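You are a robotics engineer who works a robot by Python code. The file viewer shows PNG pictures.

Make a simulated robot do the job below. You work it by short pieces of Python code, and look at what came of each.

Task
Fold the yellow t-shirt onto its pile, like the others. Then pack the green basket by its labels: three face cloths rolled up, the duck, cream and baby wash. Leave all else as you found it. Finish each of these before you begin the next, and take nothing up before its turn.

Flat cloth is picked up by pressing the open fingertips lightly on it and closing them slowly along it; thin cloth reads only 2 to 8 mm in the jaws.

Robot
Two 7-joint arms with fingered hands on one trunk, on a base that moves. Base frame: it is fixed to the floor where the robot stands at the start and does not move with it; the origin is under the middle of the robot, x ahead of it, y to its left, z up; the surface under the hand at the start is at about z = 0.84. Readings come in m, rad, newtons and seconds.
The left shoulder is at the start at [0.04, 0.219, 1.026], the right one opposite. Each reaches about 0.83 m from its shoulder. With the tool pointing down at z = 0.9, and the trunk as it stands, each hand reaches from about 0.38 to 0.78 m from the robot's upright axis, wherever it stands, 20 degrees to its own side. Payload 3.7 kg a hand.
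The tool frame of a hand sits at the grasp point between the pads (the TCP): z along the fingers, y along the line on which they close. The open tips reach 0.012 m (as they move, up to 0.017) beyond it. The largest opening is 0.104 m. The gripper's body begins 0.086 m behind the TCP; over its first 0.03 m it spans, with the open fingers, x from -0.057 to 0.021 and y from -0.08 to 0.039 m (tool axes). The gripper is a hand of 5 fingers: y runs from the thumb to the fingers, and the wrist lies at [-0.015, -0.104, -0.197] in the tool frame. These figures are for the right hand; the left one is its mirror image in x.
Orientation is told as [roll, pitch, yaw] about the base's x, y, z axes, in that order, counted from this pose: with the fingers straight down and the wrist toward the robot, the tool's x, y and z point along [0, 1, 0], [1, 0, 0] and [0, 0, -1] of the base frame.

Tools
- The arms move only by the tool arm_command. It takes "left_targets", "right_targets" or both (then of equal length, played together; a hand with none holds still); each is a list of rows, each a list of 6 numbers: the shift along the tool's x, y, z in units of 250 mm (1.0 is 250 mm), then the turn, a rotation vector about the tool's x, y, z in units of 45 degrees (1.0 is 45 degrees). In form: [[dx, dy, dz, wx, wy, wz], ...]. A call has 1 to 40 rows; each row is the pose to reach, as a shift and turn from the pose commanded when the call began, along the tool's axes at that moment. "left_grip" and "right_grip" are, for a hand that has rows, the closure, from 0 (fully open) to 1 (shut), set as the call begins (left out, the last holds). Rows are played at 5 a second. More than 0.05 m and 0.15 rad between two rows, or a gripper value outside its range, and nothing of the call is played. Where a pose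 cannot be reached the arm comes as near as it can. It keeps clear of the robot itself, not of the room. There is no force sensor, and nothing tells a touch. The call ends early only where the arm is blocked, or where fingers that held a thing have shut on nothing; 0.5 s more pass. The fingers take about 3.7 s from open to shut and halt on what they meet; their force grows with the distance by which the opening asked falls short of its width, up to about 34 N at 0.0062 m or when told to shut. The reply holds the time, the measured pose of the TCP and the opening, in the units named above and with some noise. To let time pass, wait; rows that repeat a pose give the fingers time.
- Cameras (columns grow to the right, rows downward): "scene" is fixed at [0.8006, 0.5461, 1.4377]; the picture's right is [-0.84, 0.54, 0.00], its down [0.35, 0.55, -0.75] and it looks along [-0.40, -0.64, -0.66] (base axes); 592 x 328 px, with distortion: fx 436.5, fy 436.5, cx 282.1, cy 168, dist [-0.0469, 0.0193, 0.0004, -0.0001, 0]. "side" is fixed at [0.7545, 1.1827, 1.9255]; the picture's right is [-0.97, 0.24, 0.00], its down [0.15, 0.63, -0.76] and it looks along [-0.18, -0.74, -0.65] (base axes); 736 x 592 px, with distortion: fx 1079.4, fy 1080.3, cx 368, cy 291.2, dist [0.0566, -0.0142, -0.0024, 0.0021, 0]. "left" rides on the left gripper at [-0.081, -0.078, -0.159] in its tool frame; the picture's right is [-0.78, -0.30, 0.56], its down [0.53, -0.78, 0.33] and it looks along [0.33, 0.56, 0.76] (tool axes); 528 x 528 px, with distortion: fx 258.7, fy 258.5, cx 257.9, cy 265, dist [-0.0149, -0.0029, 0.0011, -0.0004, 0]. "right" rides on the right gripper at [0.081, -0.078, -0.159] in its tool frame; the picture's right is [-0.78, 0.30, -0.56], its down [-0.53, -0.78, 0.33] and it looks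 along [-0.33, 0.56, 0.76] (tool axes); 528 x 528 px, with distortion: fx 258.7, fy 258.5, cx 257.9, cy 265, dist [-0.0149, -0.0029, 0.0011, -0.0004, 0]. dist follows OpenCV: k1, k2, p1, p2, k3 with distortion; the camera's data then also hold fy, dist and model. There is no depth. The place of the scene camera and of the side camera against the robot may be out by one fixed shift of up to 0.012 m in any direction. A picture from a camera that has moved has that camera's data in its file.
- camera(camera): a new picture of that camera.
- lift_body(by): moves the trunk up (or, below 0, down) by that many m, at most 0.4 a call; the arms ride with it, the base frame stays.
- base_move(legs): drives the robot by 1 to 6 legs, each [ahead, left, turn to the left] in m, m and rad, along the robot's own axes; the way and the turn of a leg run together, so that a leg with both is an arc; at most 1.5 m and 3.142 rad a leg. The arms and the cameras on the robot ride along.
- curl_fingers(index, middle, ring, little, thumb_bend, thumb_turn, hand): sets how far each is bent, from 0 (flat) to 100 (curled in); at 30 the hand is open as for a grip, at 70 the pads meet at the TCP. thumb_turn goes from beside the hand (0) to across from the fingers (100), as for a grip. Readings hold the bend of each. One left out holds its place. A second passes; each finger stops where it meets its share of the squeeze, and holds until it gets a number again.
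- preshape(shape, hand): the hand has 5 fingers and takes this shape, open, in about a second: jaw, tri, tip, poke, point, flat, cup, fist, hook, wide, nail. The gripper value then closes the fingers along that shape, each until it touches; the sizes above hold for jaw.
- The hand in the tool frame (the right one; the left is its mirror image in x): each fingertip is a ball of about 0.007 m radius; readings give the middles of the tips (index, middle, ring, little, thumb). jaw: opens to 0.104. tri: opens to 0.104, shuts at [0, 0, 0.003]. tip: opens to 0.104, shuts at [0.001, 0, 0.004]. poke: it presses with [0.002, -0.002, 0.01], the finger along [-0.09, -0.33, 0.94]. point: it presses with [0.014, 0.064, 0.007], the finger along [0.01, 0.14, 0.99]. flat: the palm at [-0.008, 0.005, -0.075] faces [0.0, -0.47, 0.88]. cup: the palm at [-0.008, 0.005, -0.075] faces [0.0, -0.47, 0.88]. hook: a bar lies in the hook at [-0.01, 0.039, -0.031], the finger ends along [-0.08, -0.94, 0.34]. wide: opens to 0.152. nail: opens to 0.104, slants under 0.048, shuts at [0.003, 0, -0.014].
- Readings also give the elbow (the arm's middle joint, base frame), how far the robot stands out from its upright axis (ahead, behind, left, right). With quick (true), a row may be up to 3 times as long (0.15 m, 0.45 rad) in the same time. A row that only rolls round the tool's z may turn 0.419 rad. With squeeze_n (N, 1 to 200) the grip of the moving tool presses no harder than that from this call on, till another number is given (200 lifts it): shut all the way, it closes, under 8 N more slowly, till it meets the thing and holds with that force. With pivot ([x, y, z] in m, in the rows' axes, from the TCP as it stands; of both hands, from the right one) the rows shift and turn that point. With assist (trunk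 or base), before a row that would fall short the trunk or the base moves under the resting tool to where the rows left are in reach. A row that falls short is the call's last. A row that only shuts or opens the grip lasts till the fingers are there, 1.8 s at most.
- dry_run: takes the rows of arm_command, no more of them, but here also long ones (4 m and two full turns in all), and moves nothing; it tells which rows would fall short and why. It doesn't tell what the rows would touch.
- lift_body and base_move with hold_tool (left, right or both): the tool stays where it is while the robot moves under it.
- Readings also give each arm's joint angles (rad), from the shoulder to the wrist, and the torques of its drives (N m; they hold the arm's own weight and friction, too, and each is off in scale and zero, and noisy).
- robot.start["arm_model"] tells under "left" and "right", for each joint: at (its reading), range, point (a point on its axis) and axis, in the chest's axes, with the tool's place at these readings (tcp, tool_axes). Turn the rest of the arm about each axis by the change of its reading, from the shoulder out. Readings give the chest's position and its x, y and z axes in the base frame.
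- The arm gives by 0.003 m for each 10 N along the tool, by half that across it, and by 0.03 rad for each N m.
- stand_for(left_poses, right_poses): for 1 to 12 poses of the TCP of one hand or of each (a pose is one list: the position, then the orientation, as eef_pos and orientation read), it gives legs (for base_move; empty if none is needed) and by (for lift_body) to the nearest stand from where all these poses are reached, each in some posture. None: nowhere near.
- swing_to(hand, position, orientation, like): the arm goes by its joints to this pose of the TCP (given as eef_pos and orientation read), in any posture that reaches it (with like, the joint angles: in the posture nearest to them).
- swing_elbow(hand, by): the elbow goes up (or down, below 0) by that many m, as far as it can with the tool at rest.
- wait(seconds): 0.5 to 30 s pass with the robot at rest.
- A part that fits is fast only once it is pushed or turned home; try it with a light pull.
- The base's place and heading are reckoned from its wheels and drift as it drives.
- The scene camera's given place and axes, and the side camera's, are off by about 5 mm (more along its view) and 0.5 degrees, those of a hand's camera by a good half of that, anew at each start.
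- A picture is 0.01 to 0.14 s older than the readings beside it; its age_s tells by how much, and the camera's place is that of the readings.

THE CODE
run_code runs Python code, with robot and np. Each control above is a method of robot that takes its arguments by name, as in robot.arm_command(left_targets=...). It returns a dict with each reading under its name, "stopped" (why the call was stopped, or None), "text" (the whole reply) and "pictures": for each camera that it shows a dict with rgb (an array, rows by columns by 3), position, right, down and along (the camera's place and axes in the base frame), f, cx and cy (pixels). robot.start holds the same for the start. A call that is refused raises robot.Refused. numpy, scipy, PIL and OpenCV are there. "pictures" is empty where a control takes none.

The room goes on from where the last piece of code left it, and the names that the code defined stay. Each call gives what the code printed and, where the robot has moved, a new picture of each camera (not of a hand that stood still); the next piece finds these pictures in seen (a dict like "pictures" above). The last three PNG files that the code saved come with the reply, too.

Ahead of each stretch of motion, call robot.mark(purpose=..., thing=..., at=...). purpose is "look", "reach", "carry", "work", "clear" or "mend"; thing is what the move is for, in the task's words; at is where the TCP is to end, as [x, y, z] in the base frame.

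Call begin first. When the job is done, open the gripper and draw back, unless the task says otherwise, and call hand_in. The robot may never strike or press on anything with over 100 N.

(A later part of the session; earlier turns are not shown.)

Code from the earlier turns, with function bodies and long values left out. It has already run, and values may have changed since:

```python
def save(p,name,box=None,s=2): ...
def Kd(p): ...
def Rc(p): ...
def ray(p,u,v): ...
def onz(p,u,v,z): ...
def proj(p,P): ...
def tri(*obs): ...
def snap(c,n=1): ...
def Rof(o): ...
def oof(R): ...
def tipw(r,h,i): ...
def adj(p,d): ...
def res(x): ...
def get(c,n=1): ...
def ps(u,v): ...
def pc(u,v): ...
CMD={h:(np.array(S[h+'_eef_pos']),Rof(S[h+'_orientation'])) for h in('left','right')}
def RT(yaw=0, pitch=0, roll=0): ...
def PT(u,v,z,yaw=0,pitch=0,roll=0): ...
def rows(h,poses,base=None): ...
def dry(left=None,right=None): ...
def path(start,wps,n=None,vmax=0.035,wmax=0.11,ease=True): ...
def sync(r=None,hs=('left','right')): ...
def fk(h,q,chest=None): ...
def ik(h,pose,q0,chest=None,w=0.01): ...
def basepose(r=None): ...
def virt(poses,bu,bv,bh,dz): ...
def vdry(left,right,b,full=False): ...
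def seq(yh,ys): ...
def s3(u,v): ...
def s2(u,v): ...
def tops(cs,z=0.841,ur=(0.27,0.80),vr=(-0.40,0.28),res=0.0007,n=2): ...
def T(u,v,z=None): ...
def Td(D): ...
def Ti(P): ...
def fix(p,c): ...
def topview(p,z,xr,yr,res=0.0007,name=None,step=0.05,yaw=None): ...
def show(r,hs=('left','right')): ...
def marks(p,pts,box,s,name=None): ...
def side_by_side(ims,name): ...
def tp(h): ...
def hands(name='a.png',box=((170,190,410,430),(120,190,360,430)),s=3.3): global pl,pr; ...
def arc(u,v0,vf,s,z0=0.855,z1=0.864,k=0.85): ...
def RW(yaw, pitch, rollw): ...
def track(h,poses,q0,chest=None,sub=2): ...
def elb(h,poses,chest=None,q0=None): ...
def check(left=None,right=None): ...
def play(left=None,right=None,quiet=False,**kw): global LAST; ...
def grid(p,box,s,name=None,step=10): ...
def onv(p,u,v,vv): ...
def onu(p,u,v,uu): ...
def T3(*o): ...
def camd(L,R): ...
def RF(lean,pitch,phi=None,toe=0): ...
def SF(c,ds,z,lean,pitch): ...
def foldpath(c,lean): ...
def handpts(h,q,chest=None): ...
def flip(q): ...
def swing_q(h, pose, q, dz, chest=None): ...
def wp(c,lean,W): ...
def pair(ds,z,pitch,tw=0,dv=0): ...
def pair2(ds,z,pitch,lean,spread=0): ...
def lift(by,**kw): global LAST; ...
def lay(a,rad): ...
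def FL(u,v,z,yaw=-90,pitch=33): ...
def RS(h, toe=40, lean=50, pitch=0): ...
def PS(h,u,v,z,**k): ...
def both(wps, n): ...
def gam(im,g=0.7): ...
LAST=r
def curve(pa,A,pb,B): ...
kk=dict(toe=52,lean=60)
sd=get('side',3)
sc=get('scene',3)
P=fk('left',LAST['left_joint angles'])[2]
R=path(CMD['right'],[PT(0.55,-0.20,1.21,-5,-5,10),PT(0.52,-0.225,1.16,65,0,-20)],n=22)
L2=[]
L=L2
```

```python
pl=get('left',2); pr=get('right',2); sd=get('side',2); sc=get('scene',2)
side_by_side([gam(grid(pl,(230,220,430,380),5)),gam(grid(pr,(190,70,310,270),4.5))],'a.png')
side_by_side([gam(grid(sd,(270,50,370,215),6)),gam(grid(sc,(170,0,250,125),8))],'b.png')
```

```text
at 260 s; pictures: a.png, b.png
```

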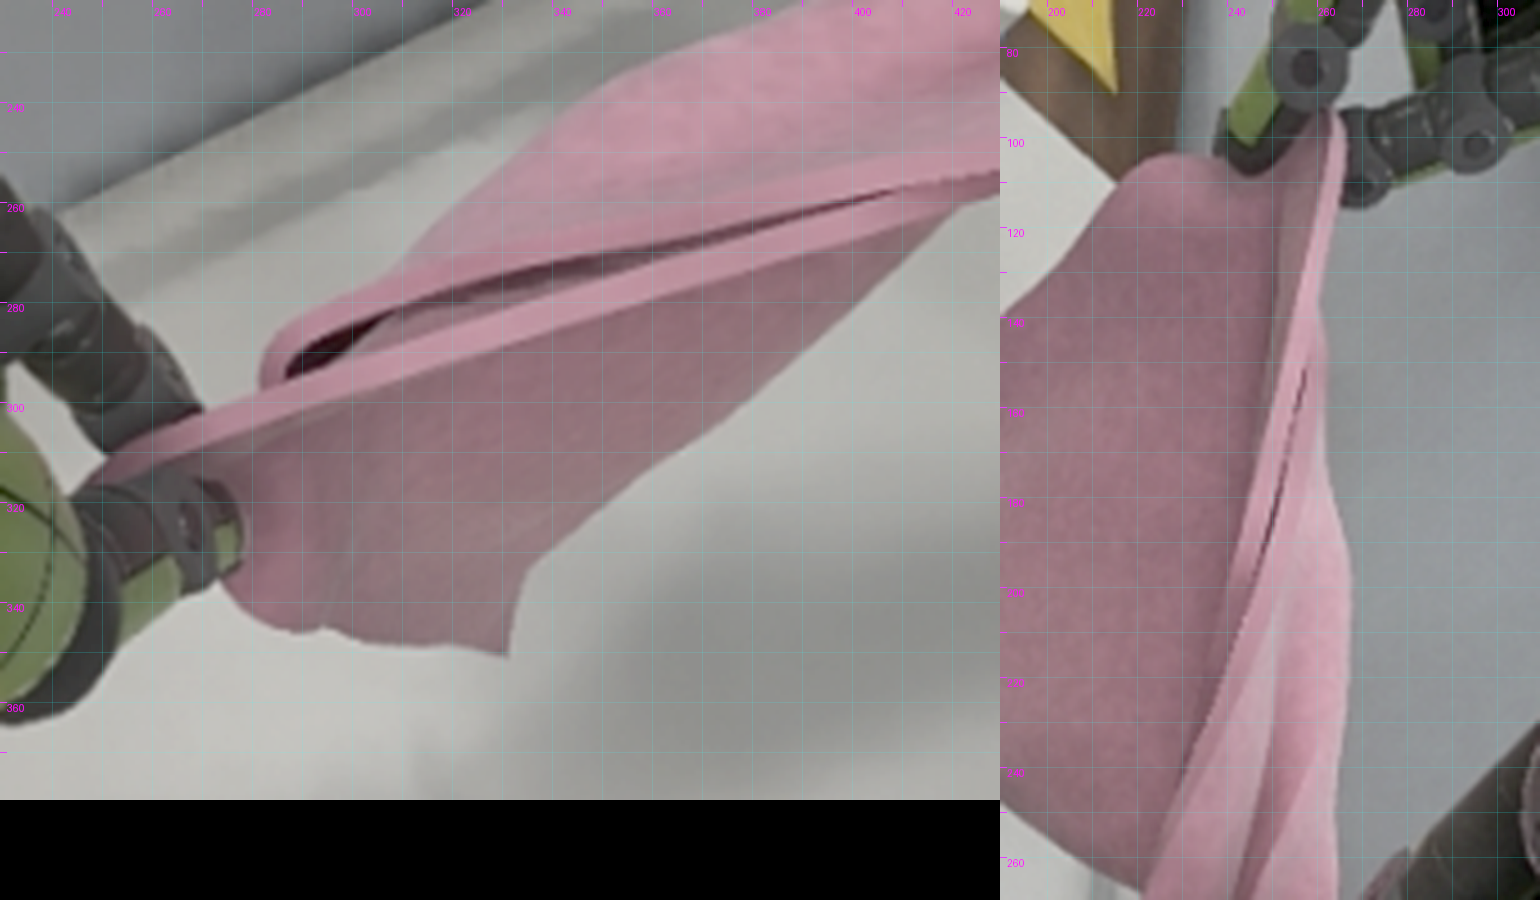

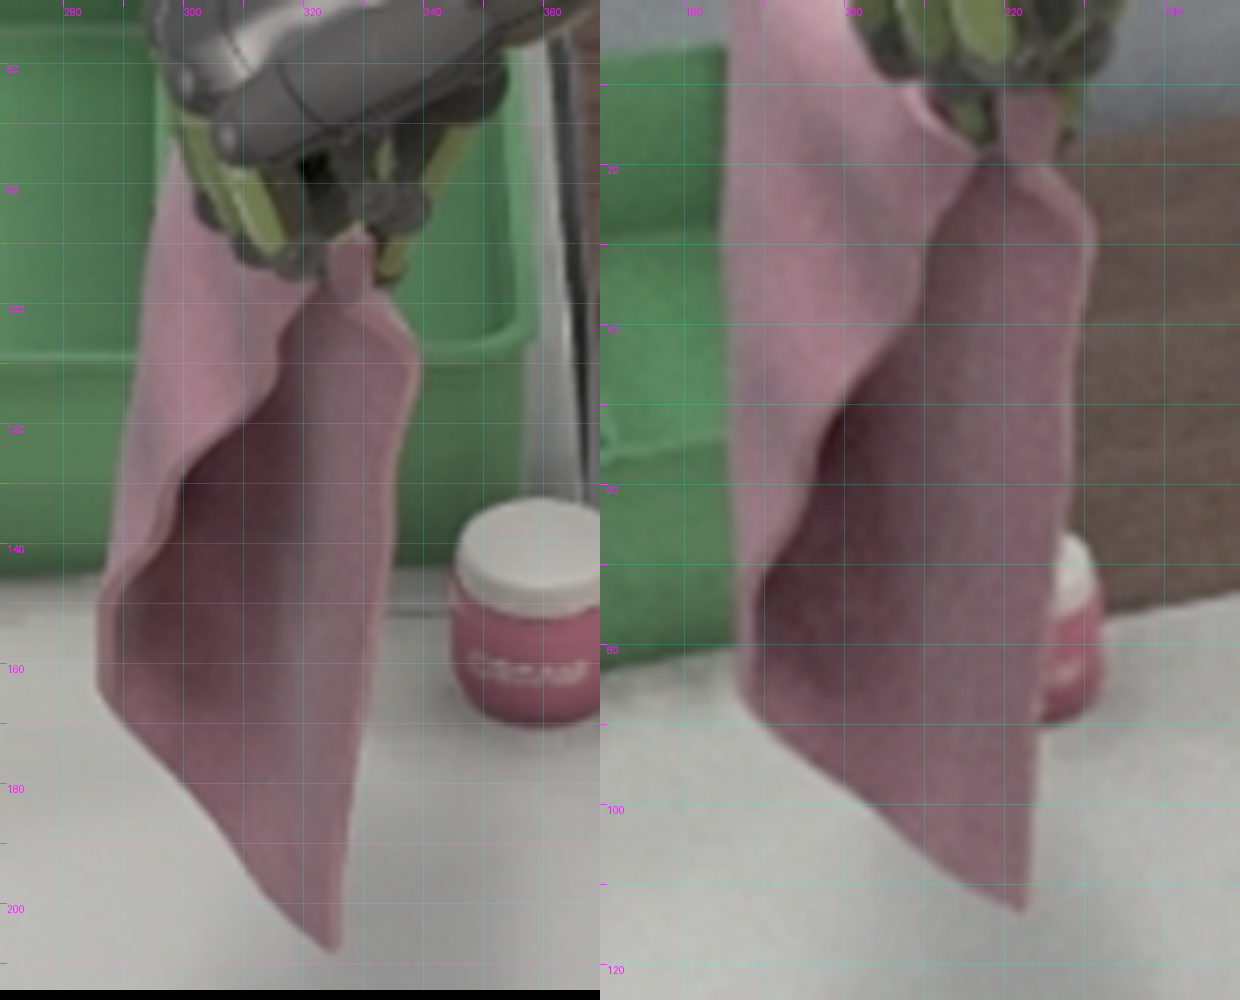

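```python
robot.mark(purpose='mend',thing='pink face cloth',at=list(T(0.50,0.0,1.06)))
R=path(CMD['right'],[PT(0.55,-0.18,1.26,85,0,-30),PT(0.56,-0.14,1.33,100,0,-35)],n=12)
L=path(CMD['left'],[PS('left',0.53,-0.035,1.135,toe=0,lean=35),PS('left',0.535,-0.055,1.15,toe=0,lean=45)],n=12)
L=[(b[0]+(a[0]-b[0])*min(1,0.203/np.linalg.norm(a[0]-b[0])),a[1]) for a,b in zip(L,R)]
L2=[L[-1]]*3+path(L[-1],[PS('left',0.525,0.0,1.14,toe=3,lean=48),PS('left',0.50,0.02,1.06,toe=10,lean=50)],n=8)
print(camd(L,R),np.round([np.linalg.norm(a[0]-b[0]) for a,b in zip(L,R)],3))
if check(L+L2,R+[R[-1]]*len(L2)):
    r=play(L,R); r=play(L2,left_grip=0.55)
```

```text
[0.2  0.21 0.21 0.22 0.23 0.23 0.24 0.25 0.26 0.26 0.26 0.26] [0.2   0.198 0.196 0.194 0.193 0.193 0.195 0.198 0.199 0.2   0.2   0.201]
left elbow lowest [0.2859 0.3738 0.9922] last [0.2859 0.3738 0.9922] v range 0.2666 0.3738 wrist last [0.3693 0.1601 1.1753] maxerr 0.0000 q [ 0.63  0.75 -0.4   2.31  0.72 -1.38  1.61]
right elbow lowest [ 0.1995 -0.447   1.2634] last [ 0.2508 -0.3242  1.327 ] v range -0.447 -0.3242 wrist last [ 0.4789 -0.2604  1.5002] maxerr 0.0000 q [ 2.06  0.18 -1.24  0.68  2.11 -1.51 -1.44]
every row is in reach
left T [ 0.5347 -0.0544  1.1506] err [-0.0003  0.0006  0.0006] ang [-0.  0.  0.] w 0.0 elbow [0.3743 0.3109 1.088 ] 
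   q [1.19, 0.592, -0.682, 1.969, 0.949, -1.461, 1.517] tau [9.12, 1.14, 6.48, 1.21, -0.49, 0.69, -0.33] 
   idx [-0.0024, 0.0008, 0.0035] [ 0.5355 -0.0586  1.1498] th [0.0012, -0.0093, 0.0029] [ 0.5254 -0.0556  1.1477] [71.0, 100.0, 100.0, 100.0, 69.0, 100.0]
right T [ 0.5577 -0.1393  1.3312] err [-0.0023  0.0007  0.0012] ang [-0.1 -0.1  0.1] w 0.0 elbow [ 0.2483 -0.329   1.3268] 
   q [2.056, 0.208, -1.218, 0.73, 2.093, -1.504, -1.41] tau [15.82, 1.57, 3.42, -0.23, 0.52, 0.95, 0.13] 
   idx [0.0013, 0.0055, 0.0055] [ 0.5588 -0.1335  1.3259] th [-0.0002, -0.0076, 0.0024] [ 0.5605 -0.1465  1.3294] [68.0, 100.0, 100.0, 100.0, 70.0, 100.0]
left T [0.4998 0.0206 1.0607] err [-0.0002  0.0006  0.0007] ang [ 0.1  0.3 -0.2] w 0.0459 elbow [0.2917 0.402  1.0309] 
   q [0.745, 0.88, -0.564, 2.313, 0.747, -1.283, 1.737] tau [6.3, 5.02, 6.15, 1.76, -0.85, 0.62, -0.34] 
   idx [-0.0007, 0.0299, 0.0037] [0.5298 0.0224 1.0587] th [-0.0006, -0.0314, 0.0027] [0.4692 0.0128 1.0596] [51.0, 93.0, 95.0, 96.0, 52.0, 100.0]
at 267 s; pictures: scene, right, left, side
```

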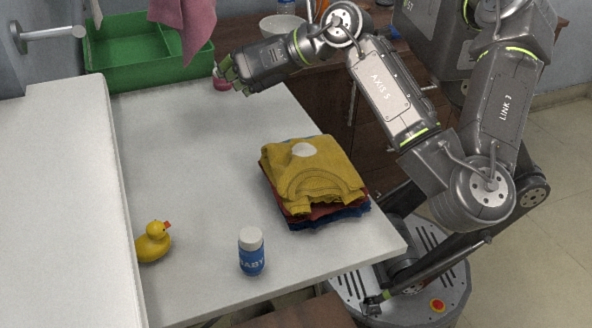

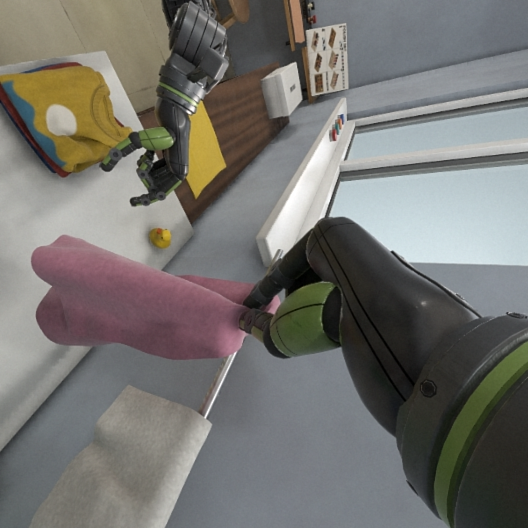

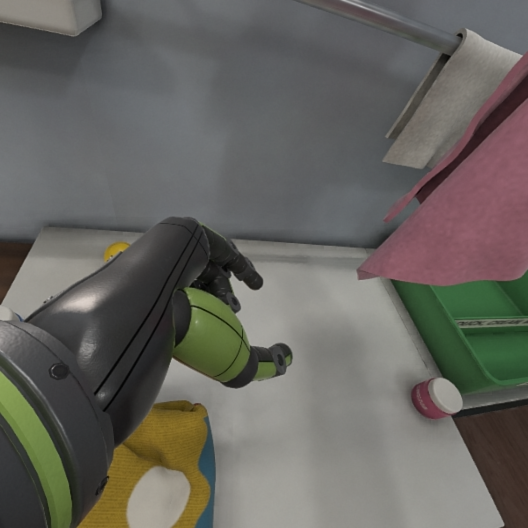

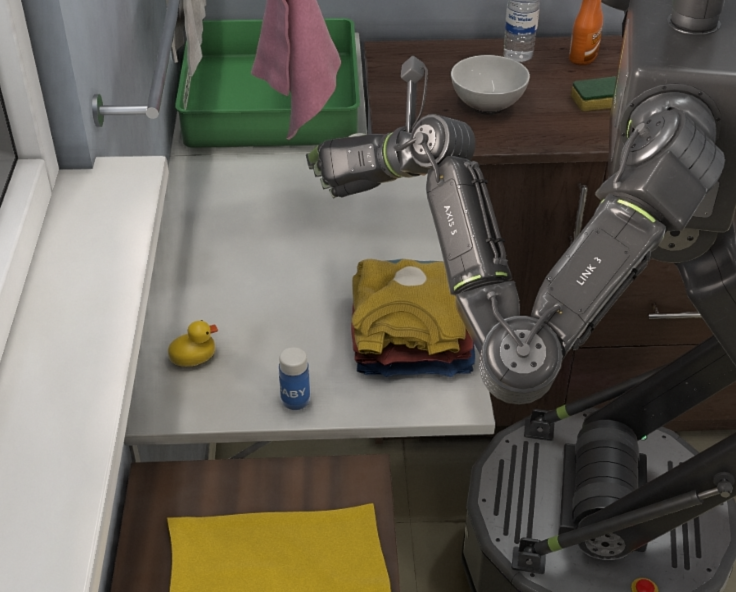

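```python
import time; time.sleep(3.3)
pl=get('left',1); pr=get('right',1); sd=get('side',1); sc=get('scene',1)
side_by_side([gam(grid(pl,(330,40,528,320),3.3)),gam(grid(pr,(10,210,290,390),3.6))],'a.png')
side_by_side([gam(grid(sd,(240,0,360,150),6.5)),gam(grid(sc,(135,0,235,85),9))],'b.png')
```

```text
at 273 s; pictures: a.png, b.png
```

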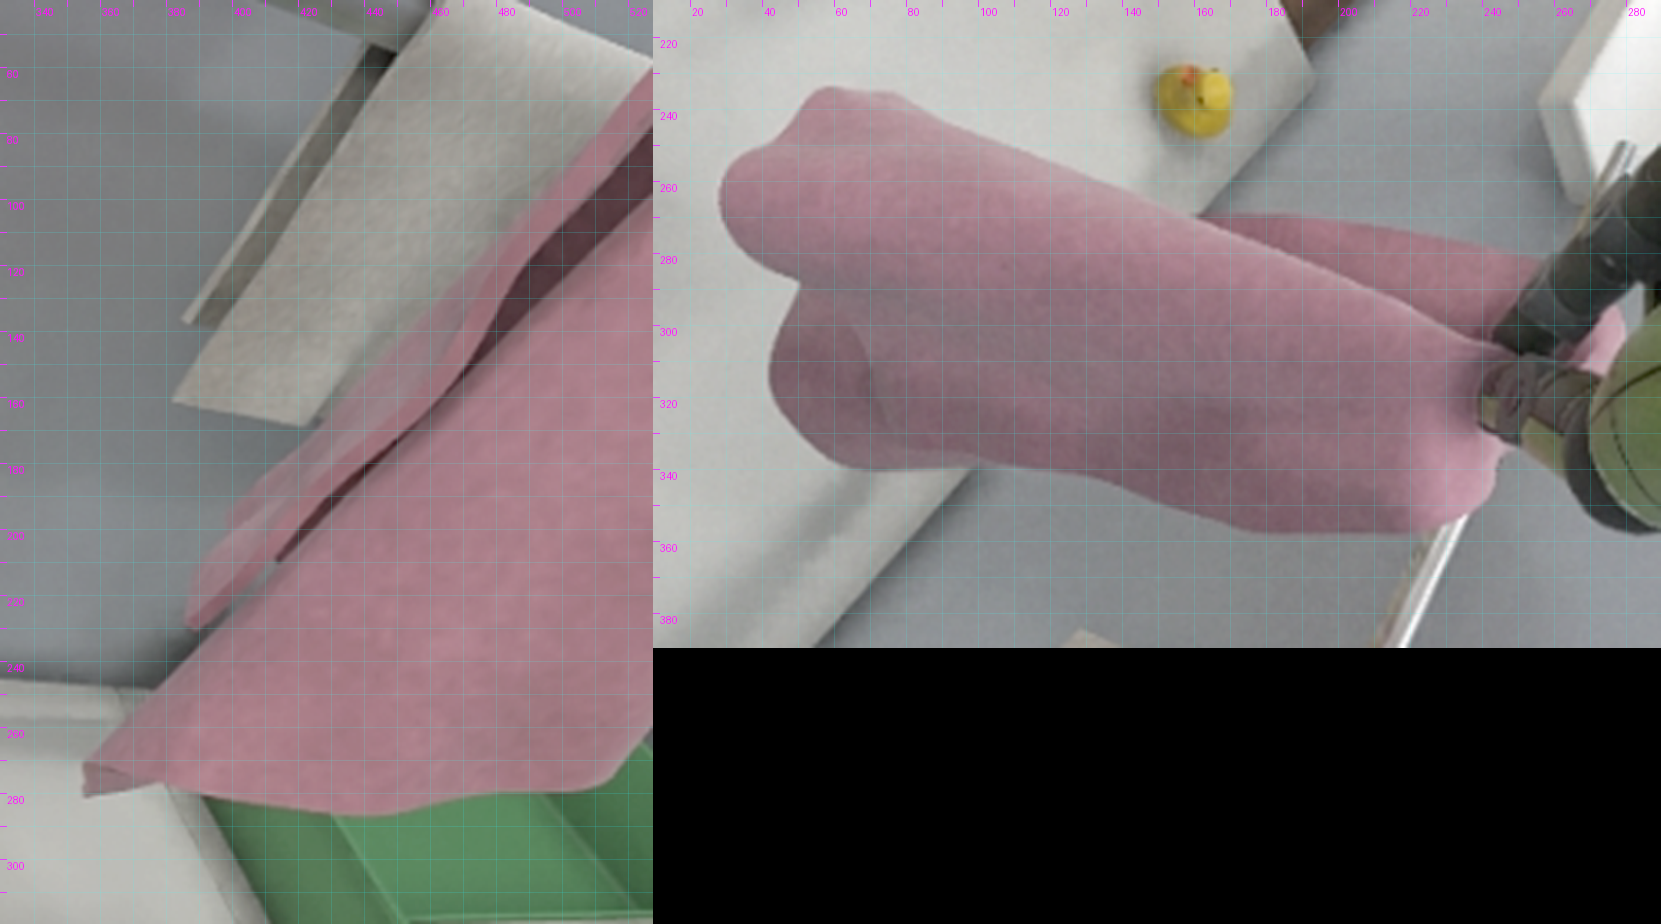

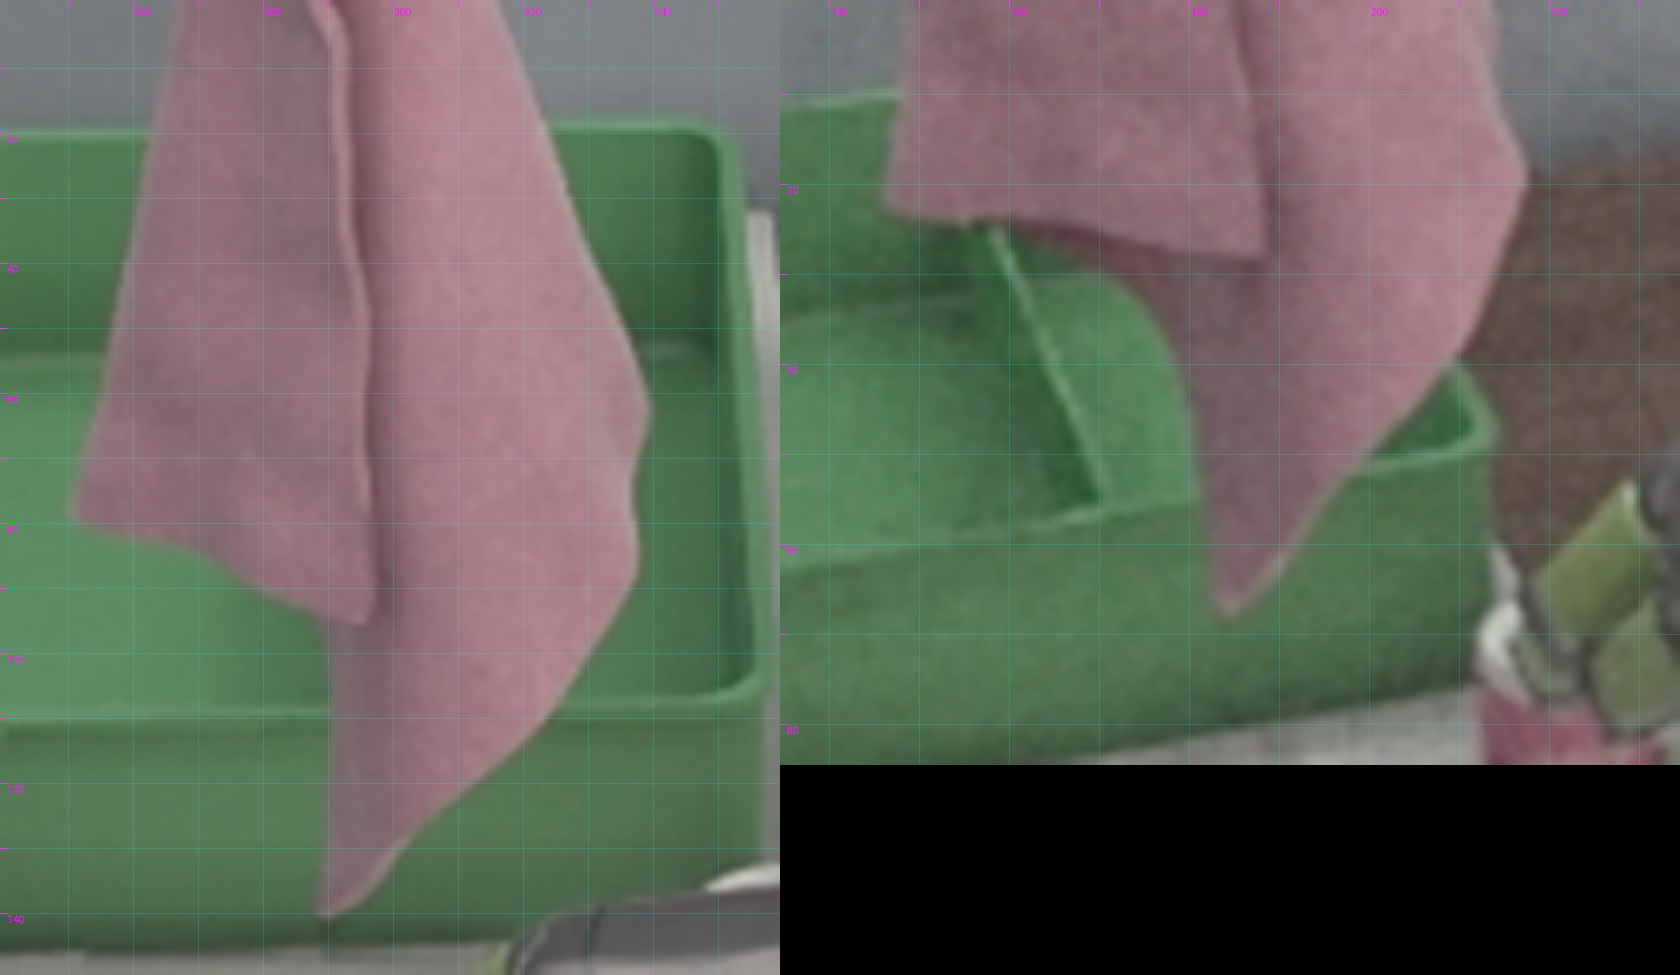

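```python
print('D',T3((sd,296,94.5),(sc,188,28),(pl,386.5,219.5)))
print('C',T3((sd,289,140.3),(sc,184.3,68),(pl,355.5,280.5)))
for x in curve(pl,[(400,208),(413,196),(440,178),(465,153),(485,122)],sd,[(296,94.5),(297.5,88),(295.5,70),(296,50),(293,30),(292,8),(288,0)]): print('DA',x)
for x in curve(pl,[(356,271),(380,278),(410,283),(440,286),(480,280),(512,277)],sd,[(289,140.3),(297,135),(305,126),(322,112),(337,88),(337,75),(339.5,62)]): print('CB',x)
for x in curve(sc,[(182.5,62),(181,52),(179.5,42),(176,34),(171,30)],sd,[(289,140.3),(290,120),(290,100),(288,92),(280,85),(270,75)]): print('CD',x)
print('fold',T3((sd,251,79),(sc,146.5,22.5)))
```

```text
D (array([ 0.5626, -0.0868,  1.1069]), [0.0028, 0.0031, 0.0027])
C (array([ 0.5759, -0.1253,  1.0038]), [0.0005, 0.0011, 0.0009])
DA (array([ 0.5574, -0.0844,  1.1266]), [0.0002, 0.0002])
DA (array([ 0.5584, -0.0882,  1.1382]), [0.0, 0.0])
DA (array([ 0.5581, -0.0981,  1.1559]), [0.0001, 0.0001])
DA (array([ 0.5576, -0.1001,  1.1762]), [0.0001, 0.0001])
DA (array([ 0.5592, -0.0973,  1.1955]), [0.0001, 0.0001])
CB (array([ 0.5489, -0.083 ,  1.0551]), [0.0001, 0.0001])
CB (array([ 0.5232, -0.0812,  1.0793]), [0.0, 0.0])
CB (array([ 0.5117, -0.0977,  1.089 ]), [0.0001, 0.0001])
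CB (array([ 0.5003, -0.1084,  1.1021]), [0.0, 0.0])
CB (array([ 0.4981, -0.1339,  1.1144]), [0.0001, 0.0001])
CB (array([ 0.4942, -0.1508,  1.124 ]), [0.0004, 0.0004])
CD (array([ 0.5752, -0.1517,  1.0049]), [0.0001, 0.0001])
CD (array([ 0.5737, -0.1645,  1.0216]), [0.0, 0.0])
CD (array([ 0.5728, -0.1707,  1.0411]), [0.0, 0.0])
CD (array([ 0.5755, -0.1871,  1.0522]), [0.0, 0.0])
CD (array([ 0.5844, -0.1877,  1.0621]), [0.0001, 0.0001])
fold (array([ 0.6307, -0.1552,  1.0966]), [0.0018, 0.0018])
at 273 s; pictures: none, as the robot has not moved
```

```python
for toe,lean in ((20,85),(10,85),(25,75)):
    L=path(CMD['left'],[PS('left',0.555,-0.05,1.018,toe=toe,lean=lean),PS('left',0.571,-0.129,1.021,toe=toe,lean=lean)],n=14)
    print(toe,lean); check(L)
```

```text
20 85
left elbow lowest [0.2306 0.24   0.8921] last [0.2352 0.2215 0.8927] v range 0.2215 0.4072 wrist last [0.4052 0.0211 1.0233] maxerr 0.0000 q [ 0.41  0.19 -0.54  1.87 -0.12 -0.67  1.98]
every row is in reach
10 85
left elbow lowest [0.2571 0.2522 0.909 ] last [0.2571 0.2522 0.909 ] v range 0.2522 0.4098 wrist last [0.4338 0.0476 1.0233] maxerr 0.0000 q [ 0.47  0.3  -0.56  1.81  0.26 -0.55  1.78]
every row is in reach
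25 75
left elbow lowest [0.2614 0.2583 0.913 ] last [0.2703 0.2273 0.9145] v range 0.2273 0.4022 wrist last [0.3942 0.003  1.0576] maxerr 0.0000 q [ 0.54  0.24 -0.68  1.91 -0.17 -0.99  2.06]
every row is in reach
at 274 s; pictures: scene, side
```

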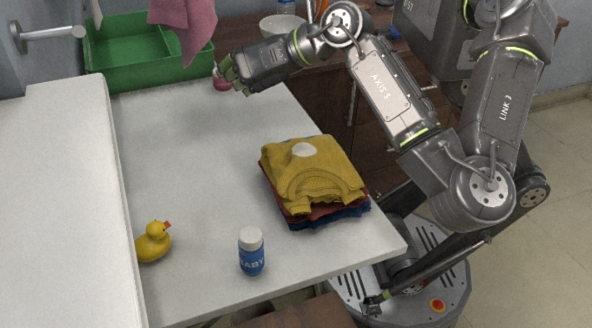

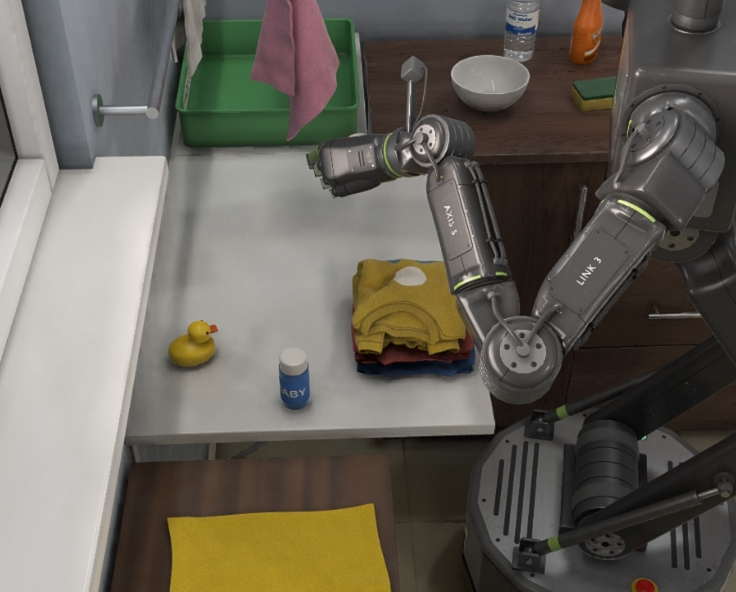

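```python
robot.mark(purpose='mend',thing='pink face cloth',at=list(T(0.56,-0.075,1.016)))
r=robot.swing_elbow(hand='left',by=0.09); LAST=r; show(r,['left'])
kk=dict(toe=12,lean=82)
L=path(CMD['left'],[PS('left',0.555,-0.04,1.018,**kk),PS('left',0.566,-0.08,1.016,**kk)],n=10)
L2=path(L[-1],[PS('left',0.571,-0.129,1.021,**kk)],n=4)
o=elb('left',L+L2); E=Ti(np.array([x[1][3] for x in o]))
if E[:,2].min()>0.96 and check(L+L2):
    r=play(L)
    pl=get('left',1); sd=get('side',1); sc=get('scene',1)
    side_by_side([gam(grid(pl,(200,130,440,400),3.6)),gam(grid(sd,(260,70,360,190),7))],'a.png')
```

```text
left T [0.5002 0.0204 1.061 ] err [0.0002 0.0004 0.001 ] ang [ 0.1  0.2 -0.1] w 0.0459 elbow [0.2959 0.4386 1.1192] 
   q [1.169, 1.094, -1.089, 2.313, 0.759, -1.054, 2.005] tau [5.79, 3.42, 7.63, 0.54, -0.77, 0.46, -0.34] 
   idx [-0.0007, 0.0299, 0.0037] [0.5302 0.0224 1.059 ] th [-0.0006, -0.0314, 0.0027] [0.4697 0.0126 1.0598] [51.0, 93.0, 95.0, 96.0, 52.0, 100.0]
left elbow lowest [0.3153 0.307  0.9753] last [0.3153 0.307  0.9753] v range 0.307 0.4448 wrist last [0.4278 0.0423 1.0336] maxerr 0.0000 q [ 0.75  0.54 -0.97  1.84 -0.07 -0.62  2.45]
left elbow lowest [0.3153 0.307  0.9753] last [0.3153 0.307  0.9753] v range 0.307 0.4448 wrist last [0.4278 0.0423 1.0336] maxerr 0.0000 q [ 0.75  0.54 -0.97  1.84 -0.07 -0.62  2.45]
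every row is in reach
left T [ 0.5659 -0.0806  1.0167] err [-0.0001 -0.0006  0.0007] ang [ 0.1  0.  -0.2] w 0.0459 elbow [0.2949 0.3529 0.983 ] 
   q [0.677, 0.689, -0.916, 1.936, -0.038, -0.56, 2.454] tau [7.14, 2.84, 6.87, 4.47, -0.71, 0.49, -0.36] 
   idx [-0.0007, 0.0299, 0.0037] [ 0.5959 -0.0782  1.0169] th [-0.0006, -0.0314, 0.0027] [ 0.5357 -0.0897  1.0169] [51.0, 93.0, 95.0, 96.0, 52.0, 100.0]
at 279 s; pictures: scene, left, side, a.png
```

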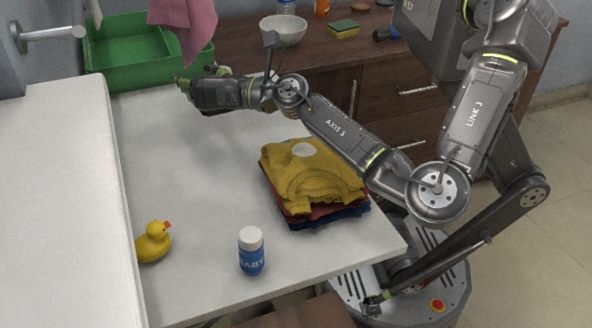

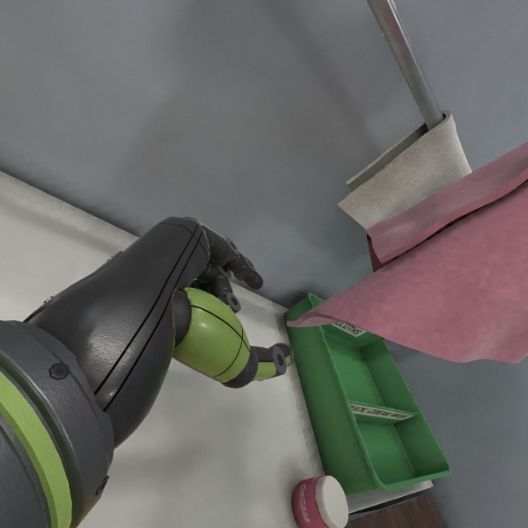

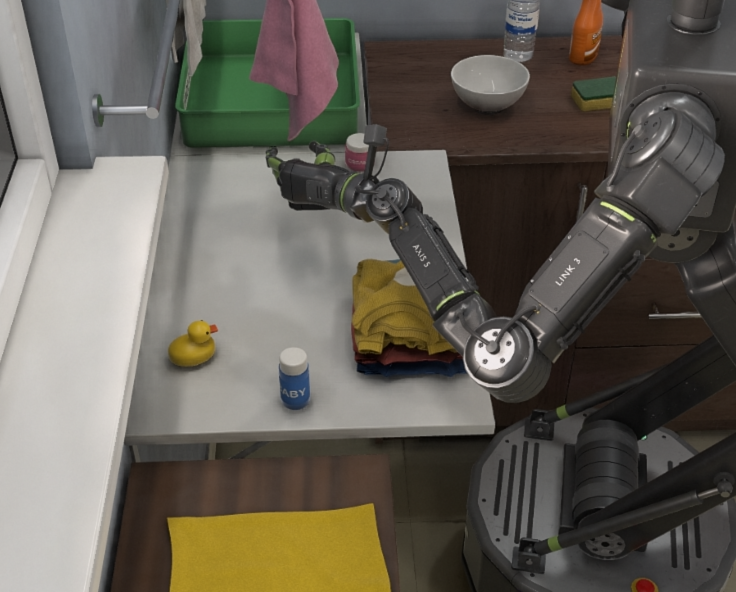

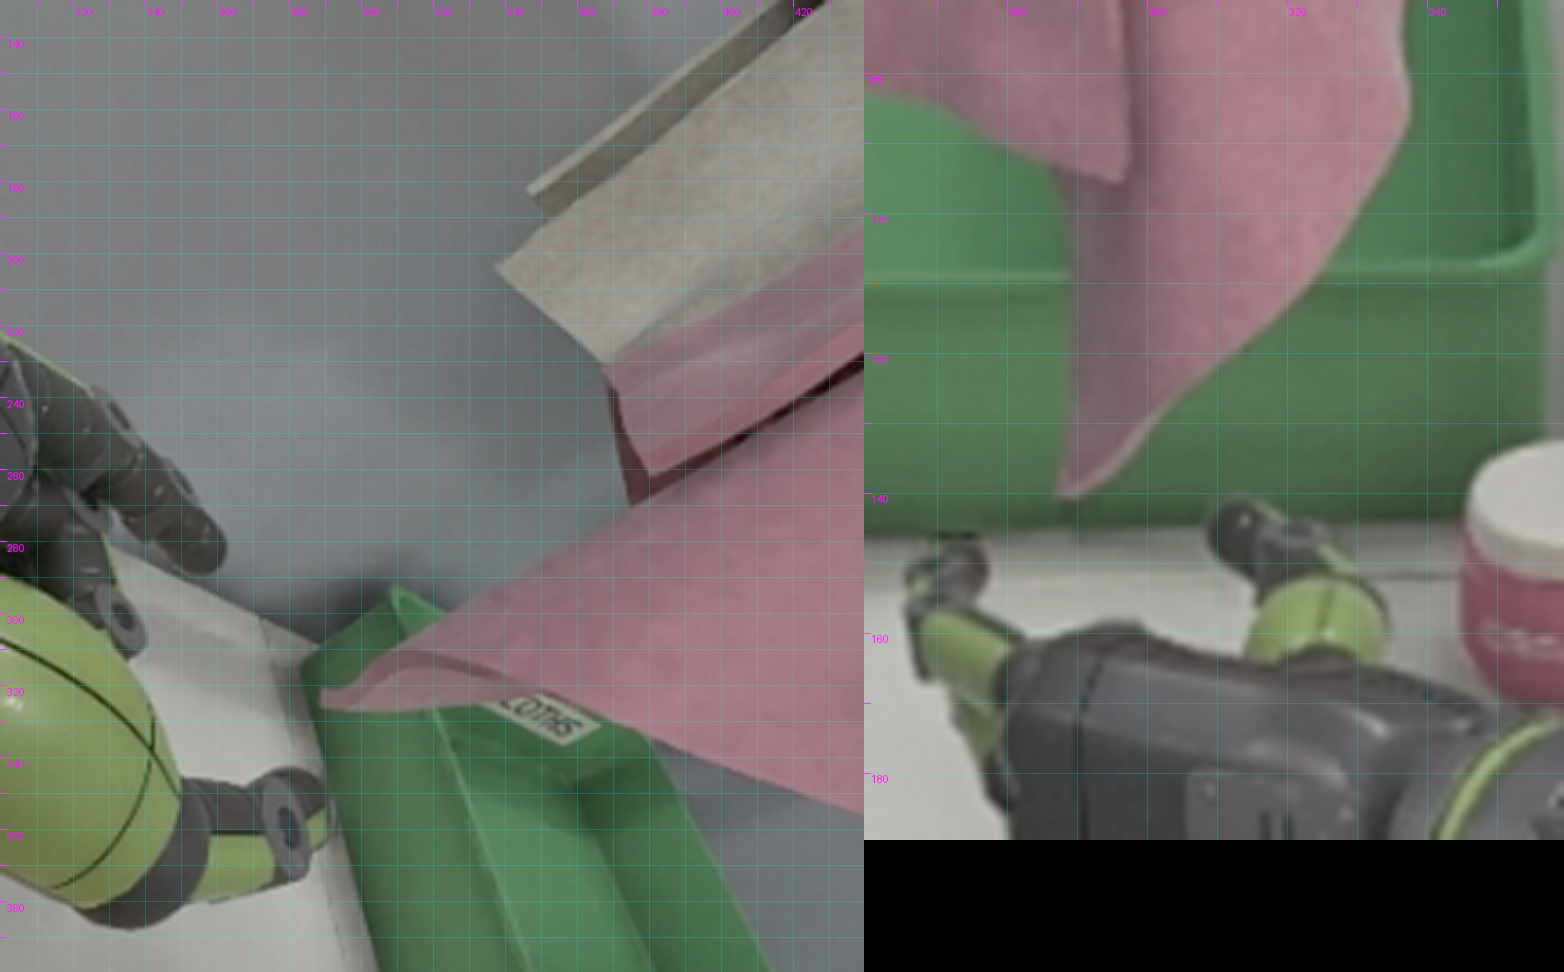

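```python
print('C',T3((sd,288.5,140.2),(pl,288.5,324)))
for x in curve(pl,[(300,319),(312,312),(325,313),(345,319),(380,335),(420,349)],sd,[(288.5,140.2),(294,138),(298,133),(305,125),(322,112),(337,88),(337,75)]): print('CB',x)
for x in curve(pl,[(300,326.5),(315,326),(332,324)],sd,[(287.5,140),(289,130),(289,120),(289,100),(286,92)]): print('CD',x)
```

```text
C (array([ 0.5762, -0.1227,  1.007 ]), [0.001, 0.001])
CB (array([ 0.5594, -0.1012,  1.033 ]), [0.0001, 0.0001])
CB (array([ 0.5509, -0.0893,  1.0503]), [0.0001, 0.0001])
CB (array([ 0.5434, -0.086 ,  1.0598]), [0.0001, 0.0001])
CB (array([ 0.5318, -0.0835,  1.0709]), [0.0, 0.0])
CB (array([ 0.5181, -0.0907,  1.0819]), [0.0002, 0.0002])
CB (array([ 0.5075, -0.1023,  1.0933]), [0.0001, 0.0001])
CD (array([ 0.5761, -0.136 ,  1.0106]), [0.0, 0.0])
CD (array([ 0.5751, -0.1468,  1.0194]), [0.0001, 0.0001])
CD (array([ 0.5747, -0.1582,  1.0304]), [0.0001, 0.0001])
at 279 s; pictures: none, as the robot has not moved
```

```python
robot.mark(purpose='mend',thing='pink face cloth',at=list(T(0.568,-0.124,1.028)))
L=path(CMD['left'],[PS('left',0.568,-0.124,1.028,**kk)],n=4)
Lb=path(L[-1],[PS('left',0.53,-0.075,1.12,toe=12,lean=66),PS('left',0.52,-0.03,1.27,toe=12,lean=48)],n=14)
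Rb=path(CMD['right'],[PT(0.60,-0.20,1.27,70,0,-15),PT(0.61,-0.235,1.16,30,0,15)],n=14)
print(camd(Lb,Rb),np.round([np.linalg.norm(a[0]-b[0]) for a,b in zip(Lb,Rb)],3))
if check(L+Lb,[CMD['right']]*4+Rb):
    r=play(L,quiet=True); r=play([L[-1]]*8,left_grip=1)
    hands('a.png',box=((180,200,400,420),(10,150,290,430)),s=3.3)
```

```text
[0.37 0.35 0.34 0.33 0.31 0.29 0.28 0.27 0.27 0.27 0.27 0.28 0.28 0.29] [0.285 0.268 0.251 0.236 0.221 0.208 0.197 0.191 0.193 0.199 0.209 0.221
 0.235 0.249]
left elbow lowest [0.3138 0.3115 0.9772] last [0.3748 0.3359 1.2146] v range 0.3115 0.3598 wrist last [0.3853 0.1014 1.3908] maxerr 0.0000 q [ 1.69  0.7  -0.93  1.93  1.15 -1.53  1.85]
right elbow lowest [ 0.279  -0.1433  1.2835] last [ 0.279  -0.1433  1.2835] v range -0.3248 -0.1413 wrist last [ 0.5502 -0.0966  1.3852] maxerr 0.1993 q [ 1.96 -0.4  -1.42  0.03  1.95 -1.83 -1.3 ]
every row is in reach
left T [ 0.5678 -0.1247  1.0284] err [-0.0002 -0.0007  0.0004] ang [ 0.1  0.  -0.2] w 0.0 elbow [0.3147 0.3128 0.98  ] 
   q [0.752, 0.564, -0.963, 1.88, -0.052, -0.641, 2.44] tau [7.92, 1.66, 6.67, 4.62, -0.71, 0.57, -0.33] 
   idx [-0.0019, 0.0049, 0.0043] [ 0.5735 -0.1282  1.0297] th [0.0005, -0.0084, 0.0029] [ 0.5601 -0.1292  1.0275] [69.0, 100.0, 100.0, 100.0, 70.0, 100.0]
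at 284 s; pictures: scene, left, side, a.png
```

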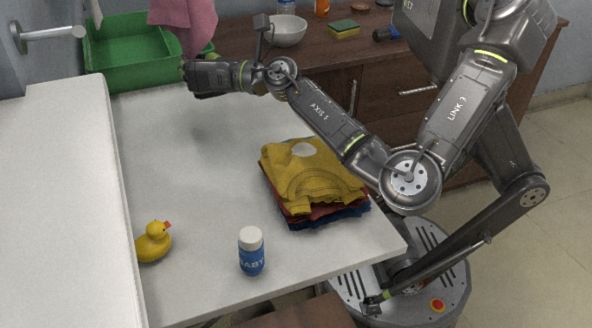

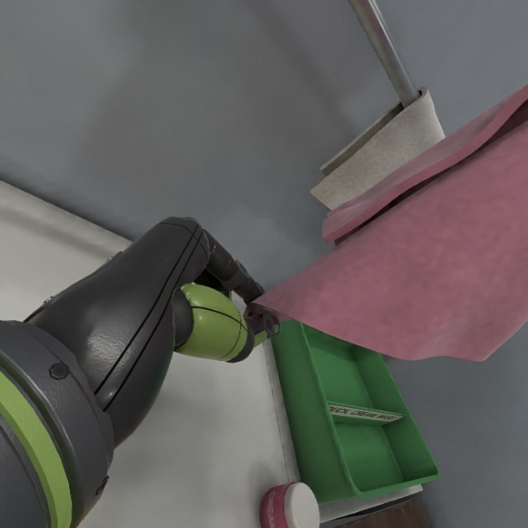

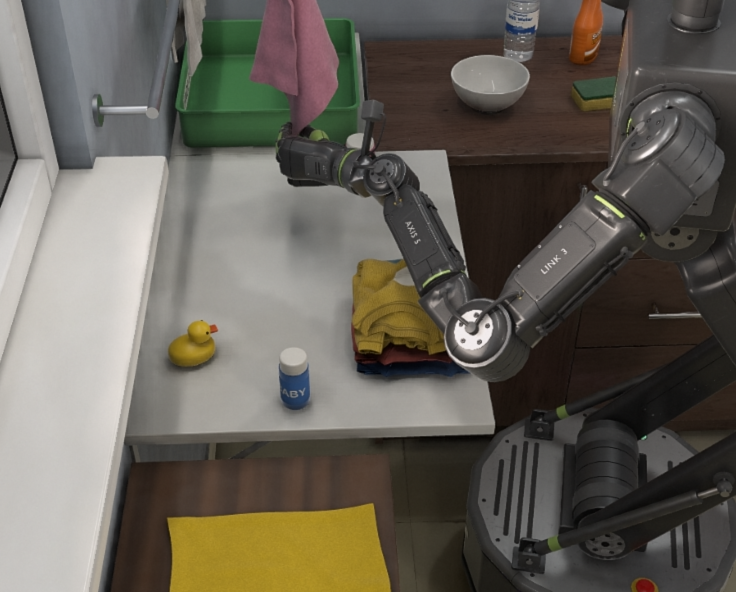

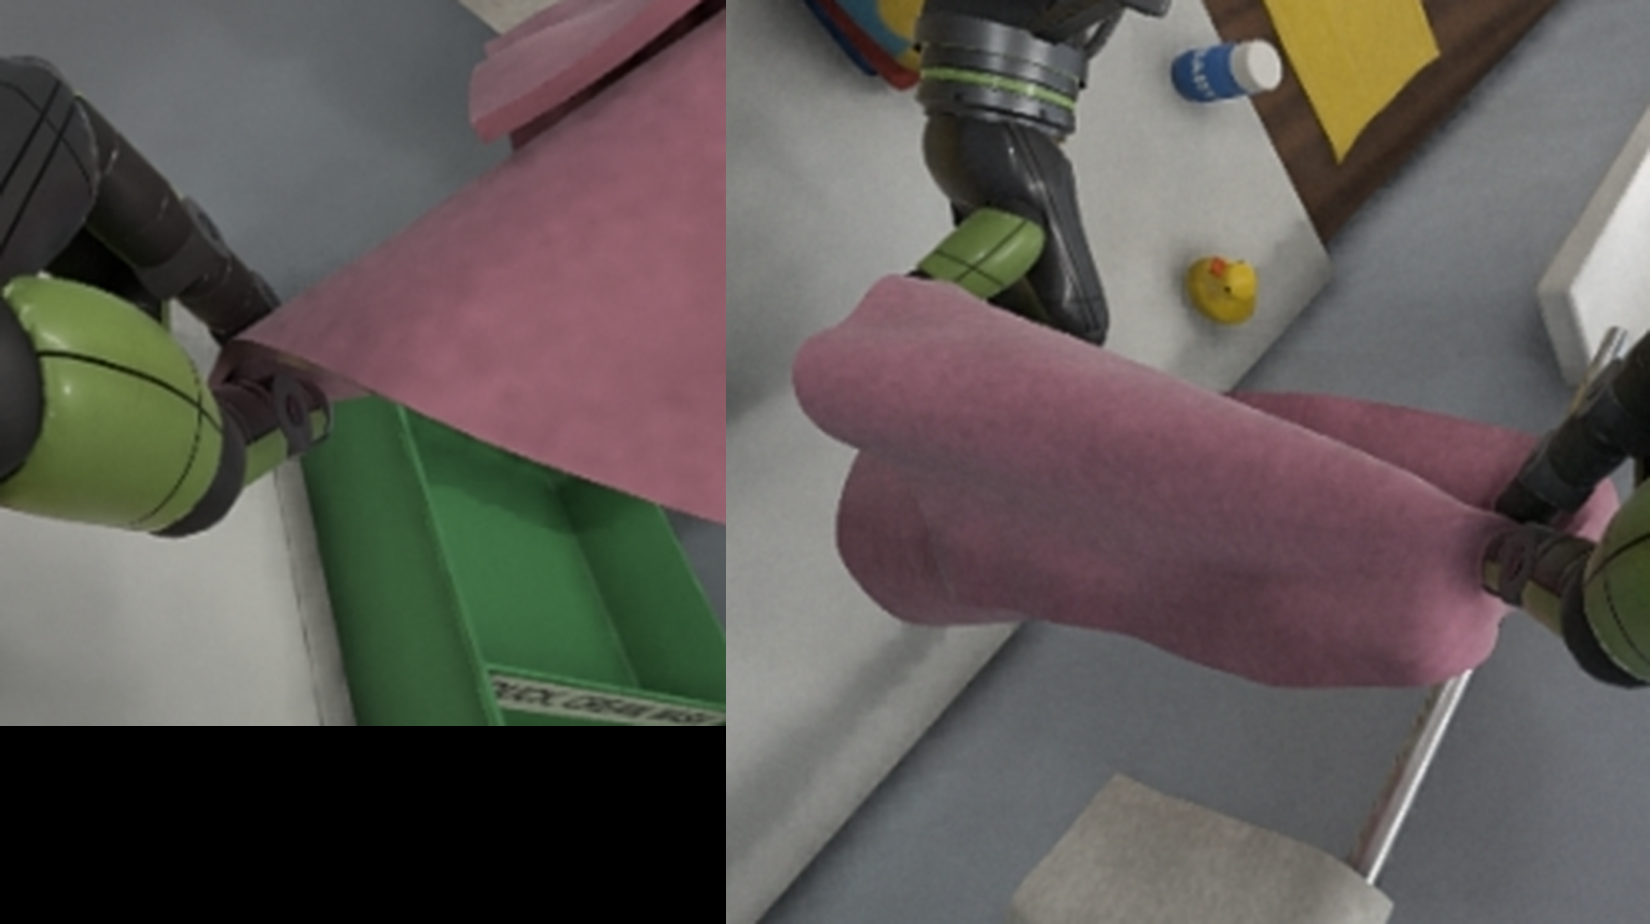

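```python
robot.mark(purpose='mend',thing='pink face cloth',at=list(T(0.45,-0.06,1.25)))
Lb=path(CMD['left'],[PS('left',0.49,-0.09,1.11,toe=14,lean=66),PS('left',0.44,-0.07,1.24,toe=18,lean=48)],n=15)
Rb=path(CMD['right'],[PT(0.58,-0.17,1.26,80,0,-25),PT(0.60,-0.19,1.15,50,10,5)],n=15)
print(camd(Lb,Rb),np.round([np.linalg.norm(a[0]-b[0]) for a,b in zip(Lb,Rb)],3))
Rc=[Rb[-1]]*4+path(Rb[-1],[PT(0.60,-0.25,1.15,35,5,30),PS('right',0.54,-0.22,1.08,toe=5,lean=65)],n=10)
Lc=[Lb[-1]]*4+path(Lb[-1],[PS('left',0.50,-0.03,1.28,toe=18,lean=48)],n=10)
if check(Lb+Lc,Rb+Rc):
    r=play(Lb,Rb); r=play(Lc,Rc,right_grip=0.55)
```

```text
[0.36 0.34 0.33 0.31 0.29 0.27 0.25 0.24 0.24 0.23 0.24 0.24 0.25 0.25
 0.26] [0.284 0.265 0.247 0.228 0.211 0.195 0.182 0.173 0.169 0.171 0.177 0.186
 0.196 0.208 0.219]
left elbow lowest [0.3178 0.3203 0.988 ] last [0.3899 0.3013 1.2043] v range 0.2664 0.3381 wrist last [0.3523 0.0866 1.4008] maxerr 0.0000 q [ 1.63  0.58 -0.78  1.99  1.02 -1.79  1.94]
right elbow lowest [ 0.1459 -0.5002  1.143 ] last [ 0.1459 -0.5002  1.143 ] v range -0.5002 -0.3279 wrist last [ 0.4198 -0.3953  1.1498] maxerr 0.0026 q [ 1.41  0.9  -1.41  1.56  2.2  -0.51  0.51]
every row is in reach
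left T [ 0.4397 -0.0699  1.2401] err [-0.0003  0.0001  0.0001] ang [ 0.  -0.3  0.1] w 0.0 elbow [0.3885 0.289  1.2311] 
   q [1.738, 0.541, -0.995, 2.187, 1.056, -1.792, 2.271] tau [7.49, 0.42, 6.39, -1.84, -1.16, 0.26, -0.28] 
   idx [-0.0011, 0.0053, 0.0043] [ 0.446  -0.072   1.2381] th [0.0004, -0.0073, 0.0036] [ 0.4335 -0.0745  1.2374] [69.0, 100.0, 100.0, 100.0, 70.0, 100.0]
right T [ 0.5981 -0.1902  1.1518] err [-0.0019 -0.0002  0.0018] ang [-0.1 -0.3 -0.2] w 0.0 elbow [ 0.2572 -0.3814  1.2423] 
   q [1.789, 0.368, -1.429, 0.885, 2.086, -1.201, -0.557] tau [17.29, 0.47, 4.76, -0.41, 0.56, 0.84, 0.07] 
   idx [0.0013, 0.0055, 0.0055] [ 0.6008 -0.1842  1.1475] th [-0.0011, -0.0069, 0.0025] [ 0.5946 -0.1956  1.148 ] [67.0, 100.0, 100.0, 100.0, 70.0, 100.0]
Traceback (most recent call last):
  File "code109", line 8, in <module>
    r=play(Lb,Rb); r=play(Lc,Rc,right_grip=0.55)
                     ~~~~^^^^^^^^^^^^^^^^^^^^^^^
  File "code26", line 14, in play
    r=robot.arm_command(**a); LAST=r
Refused: row 9 steps farther than a row can; nothing moved
at 288 s; pictures: scene, right, left, side
```

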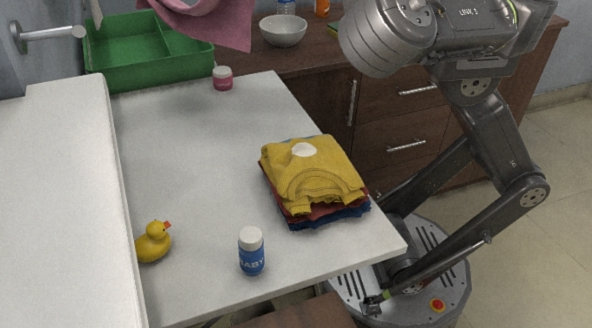

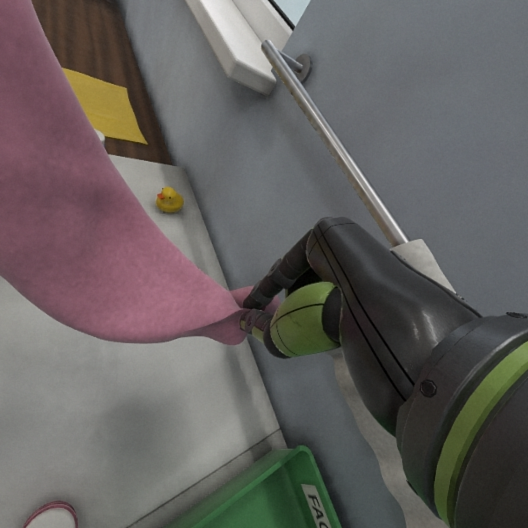

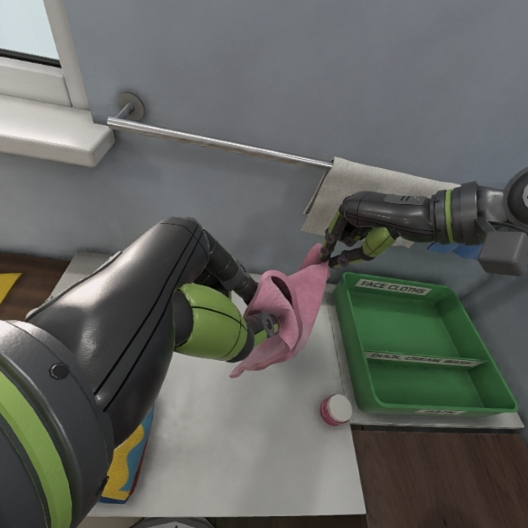

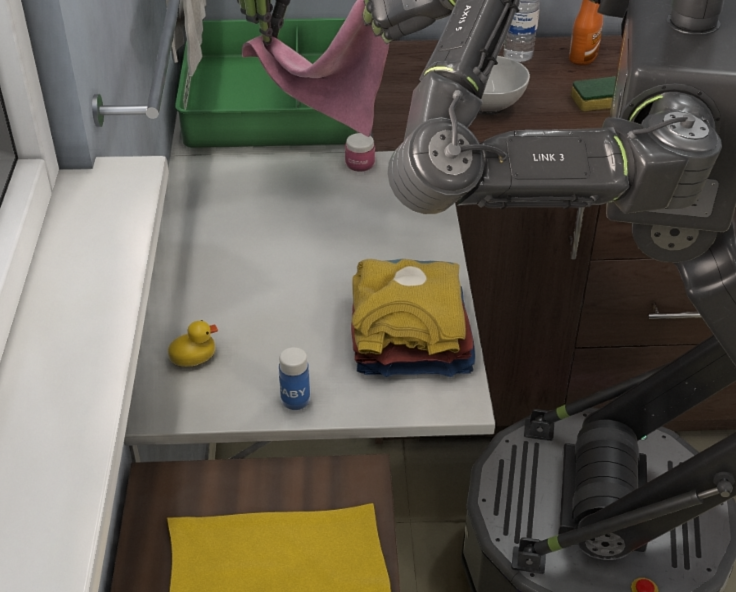

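```python
pl=get('left',2); sd=get('side',2)
side_by_side([gam(grid(pl,(210,230,350,390),6)),gam(grid(sd,(230,0,410,150),5.5))],'a.png')
```

```text
Traceback (most recent call last):
  File "code110", line 1, in <module>
    pl=get('left',2); sd=get('side',2)
  File "code6", line 7, in get
    def get(c,n=1): return fix(snap(c,n),c)
                           ~~~^^^^^^^^^^^^^
  File "code12", line 12, in fix
    q=_fix(p,c)
  File "code6", line 5, in fix
    B0=Rc(C0[c]); B=Rc(p); d=ADJ[c]
TypeError: 'list' object is not callable
at 288 s; pictures: none, as the robot has not moved
```

```python
def Rc(p): return np.array([p['right'],p['down'],p['along']],float)
pl=get('left',2); sd=get('side',2)
side_by_side([gam(grid(pl,(210,230,350,390),6)),gam(grid(sd,(230,0,410,150),5.5))],'a.png')
```

```text
at 288 s; pictures: a.png
```

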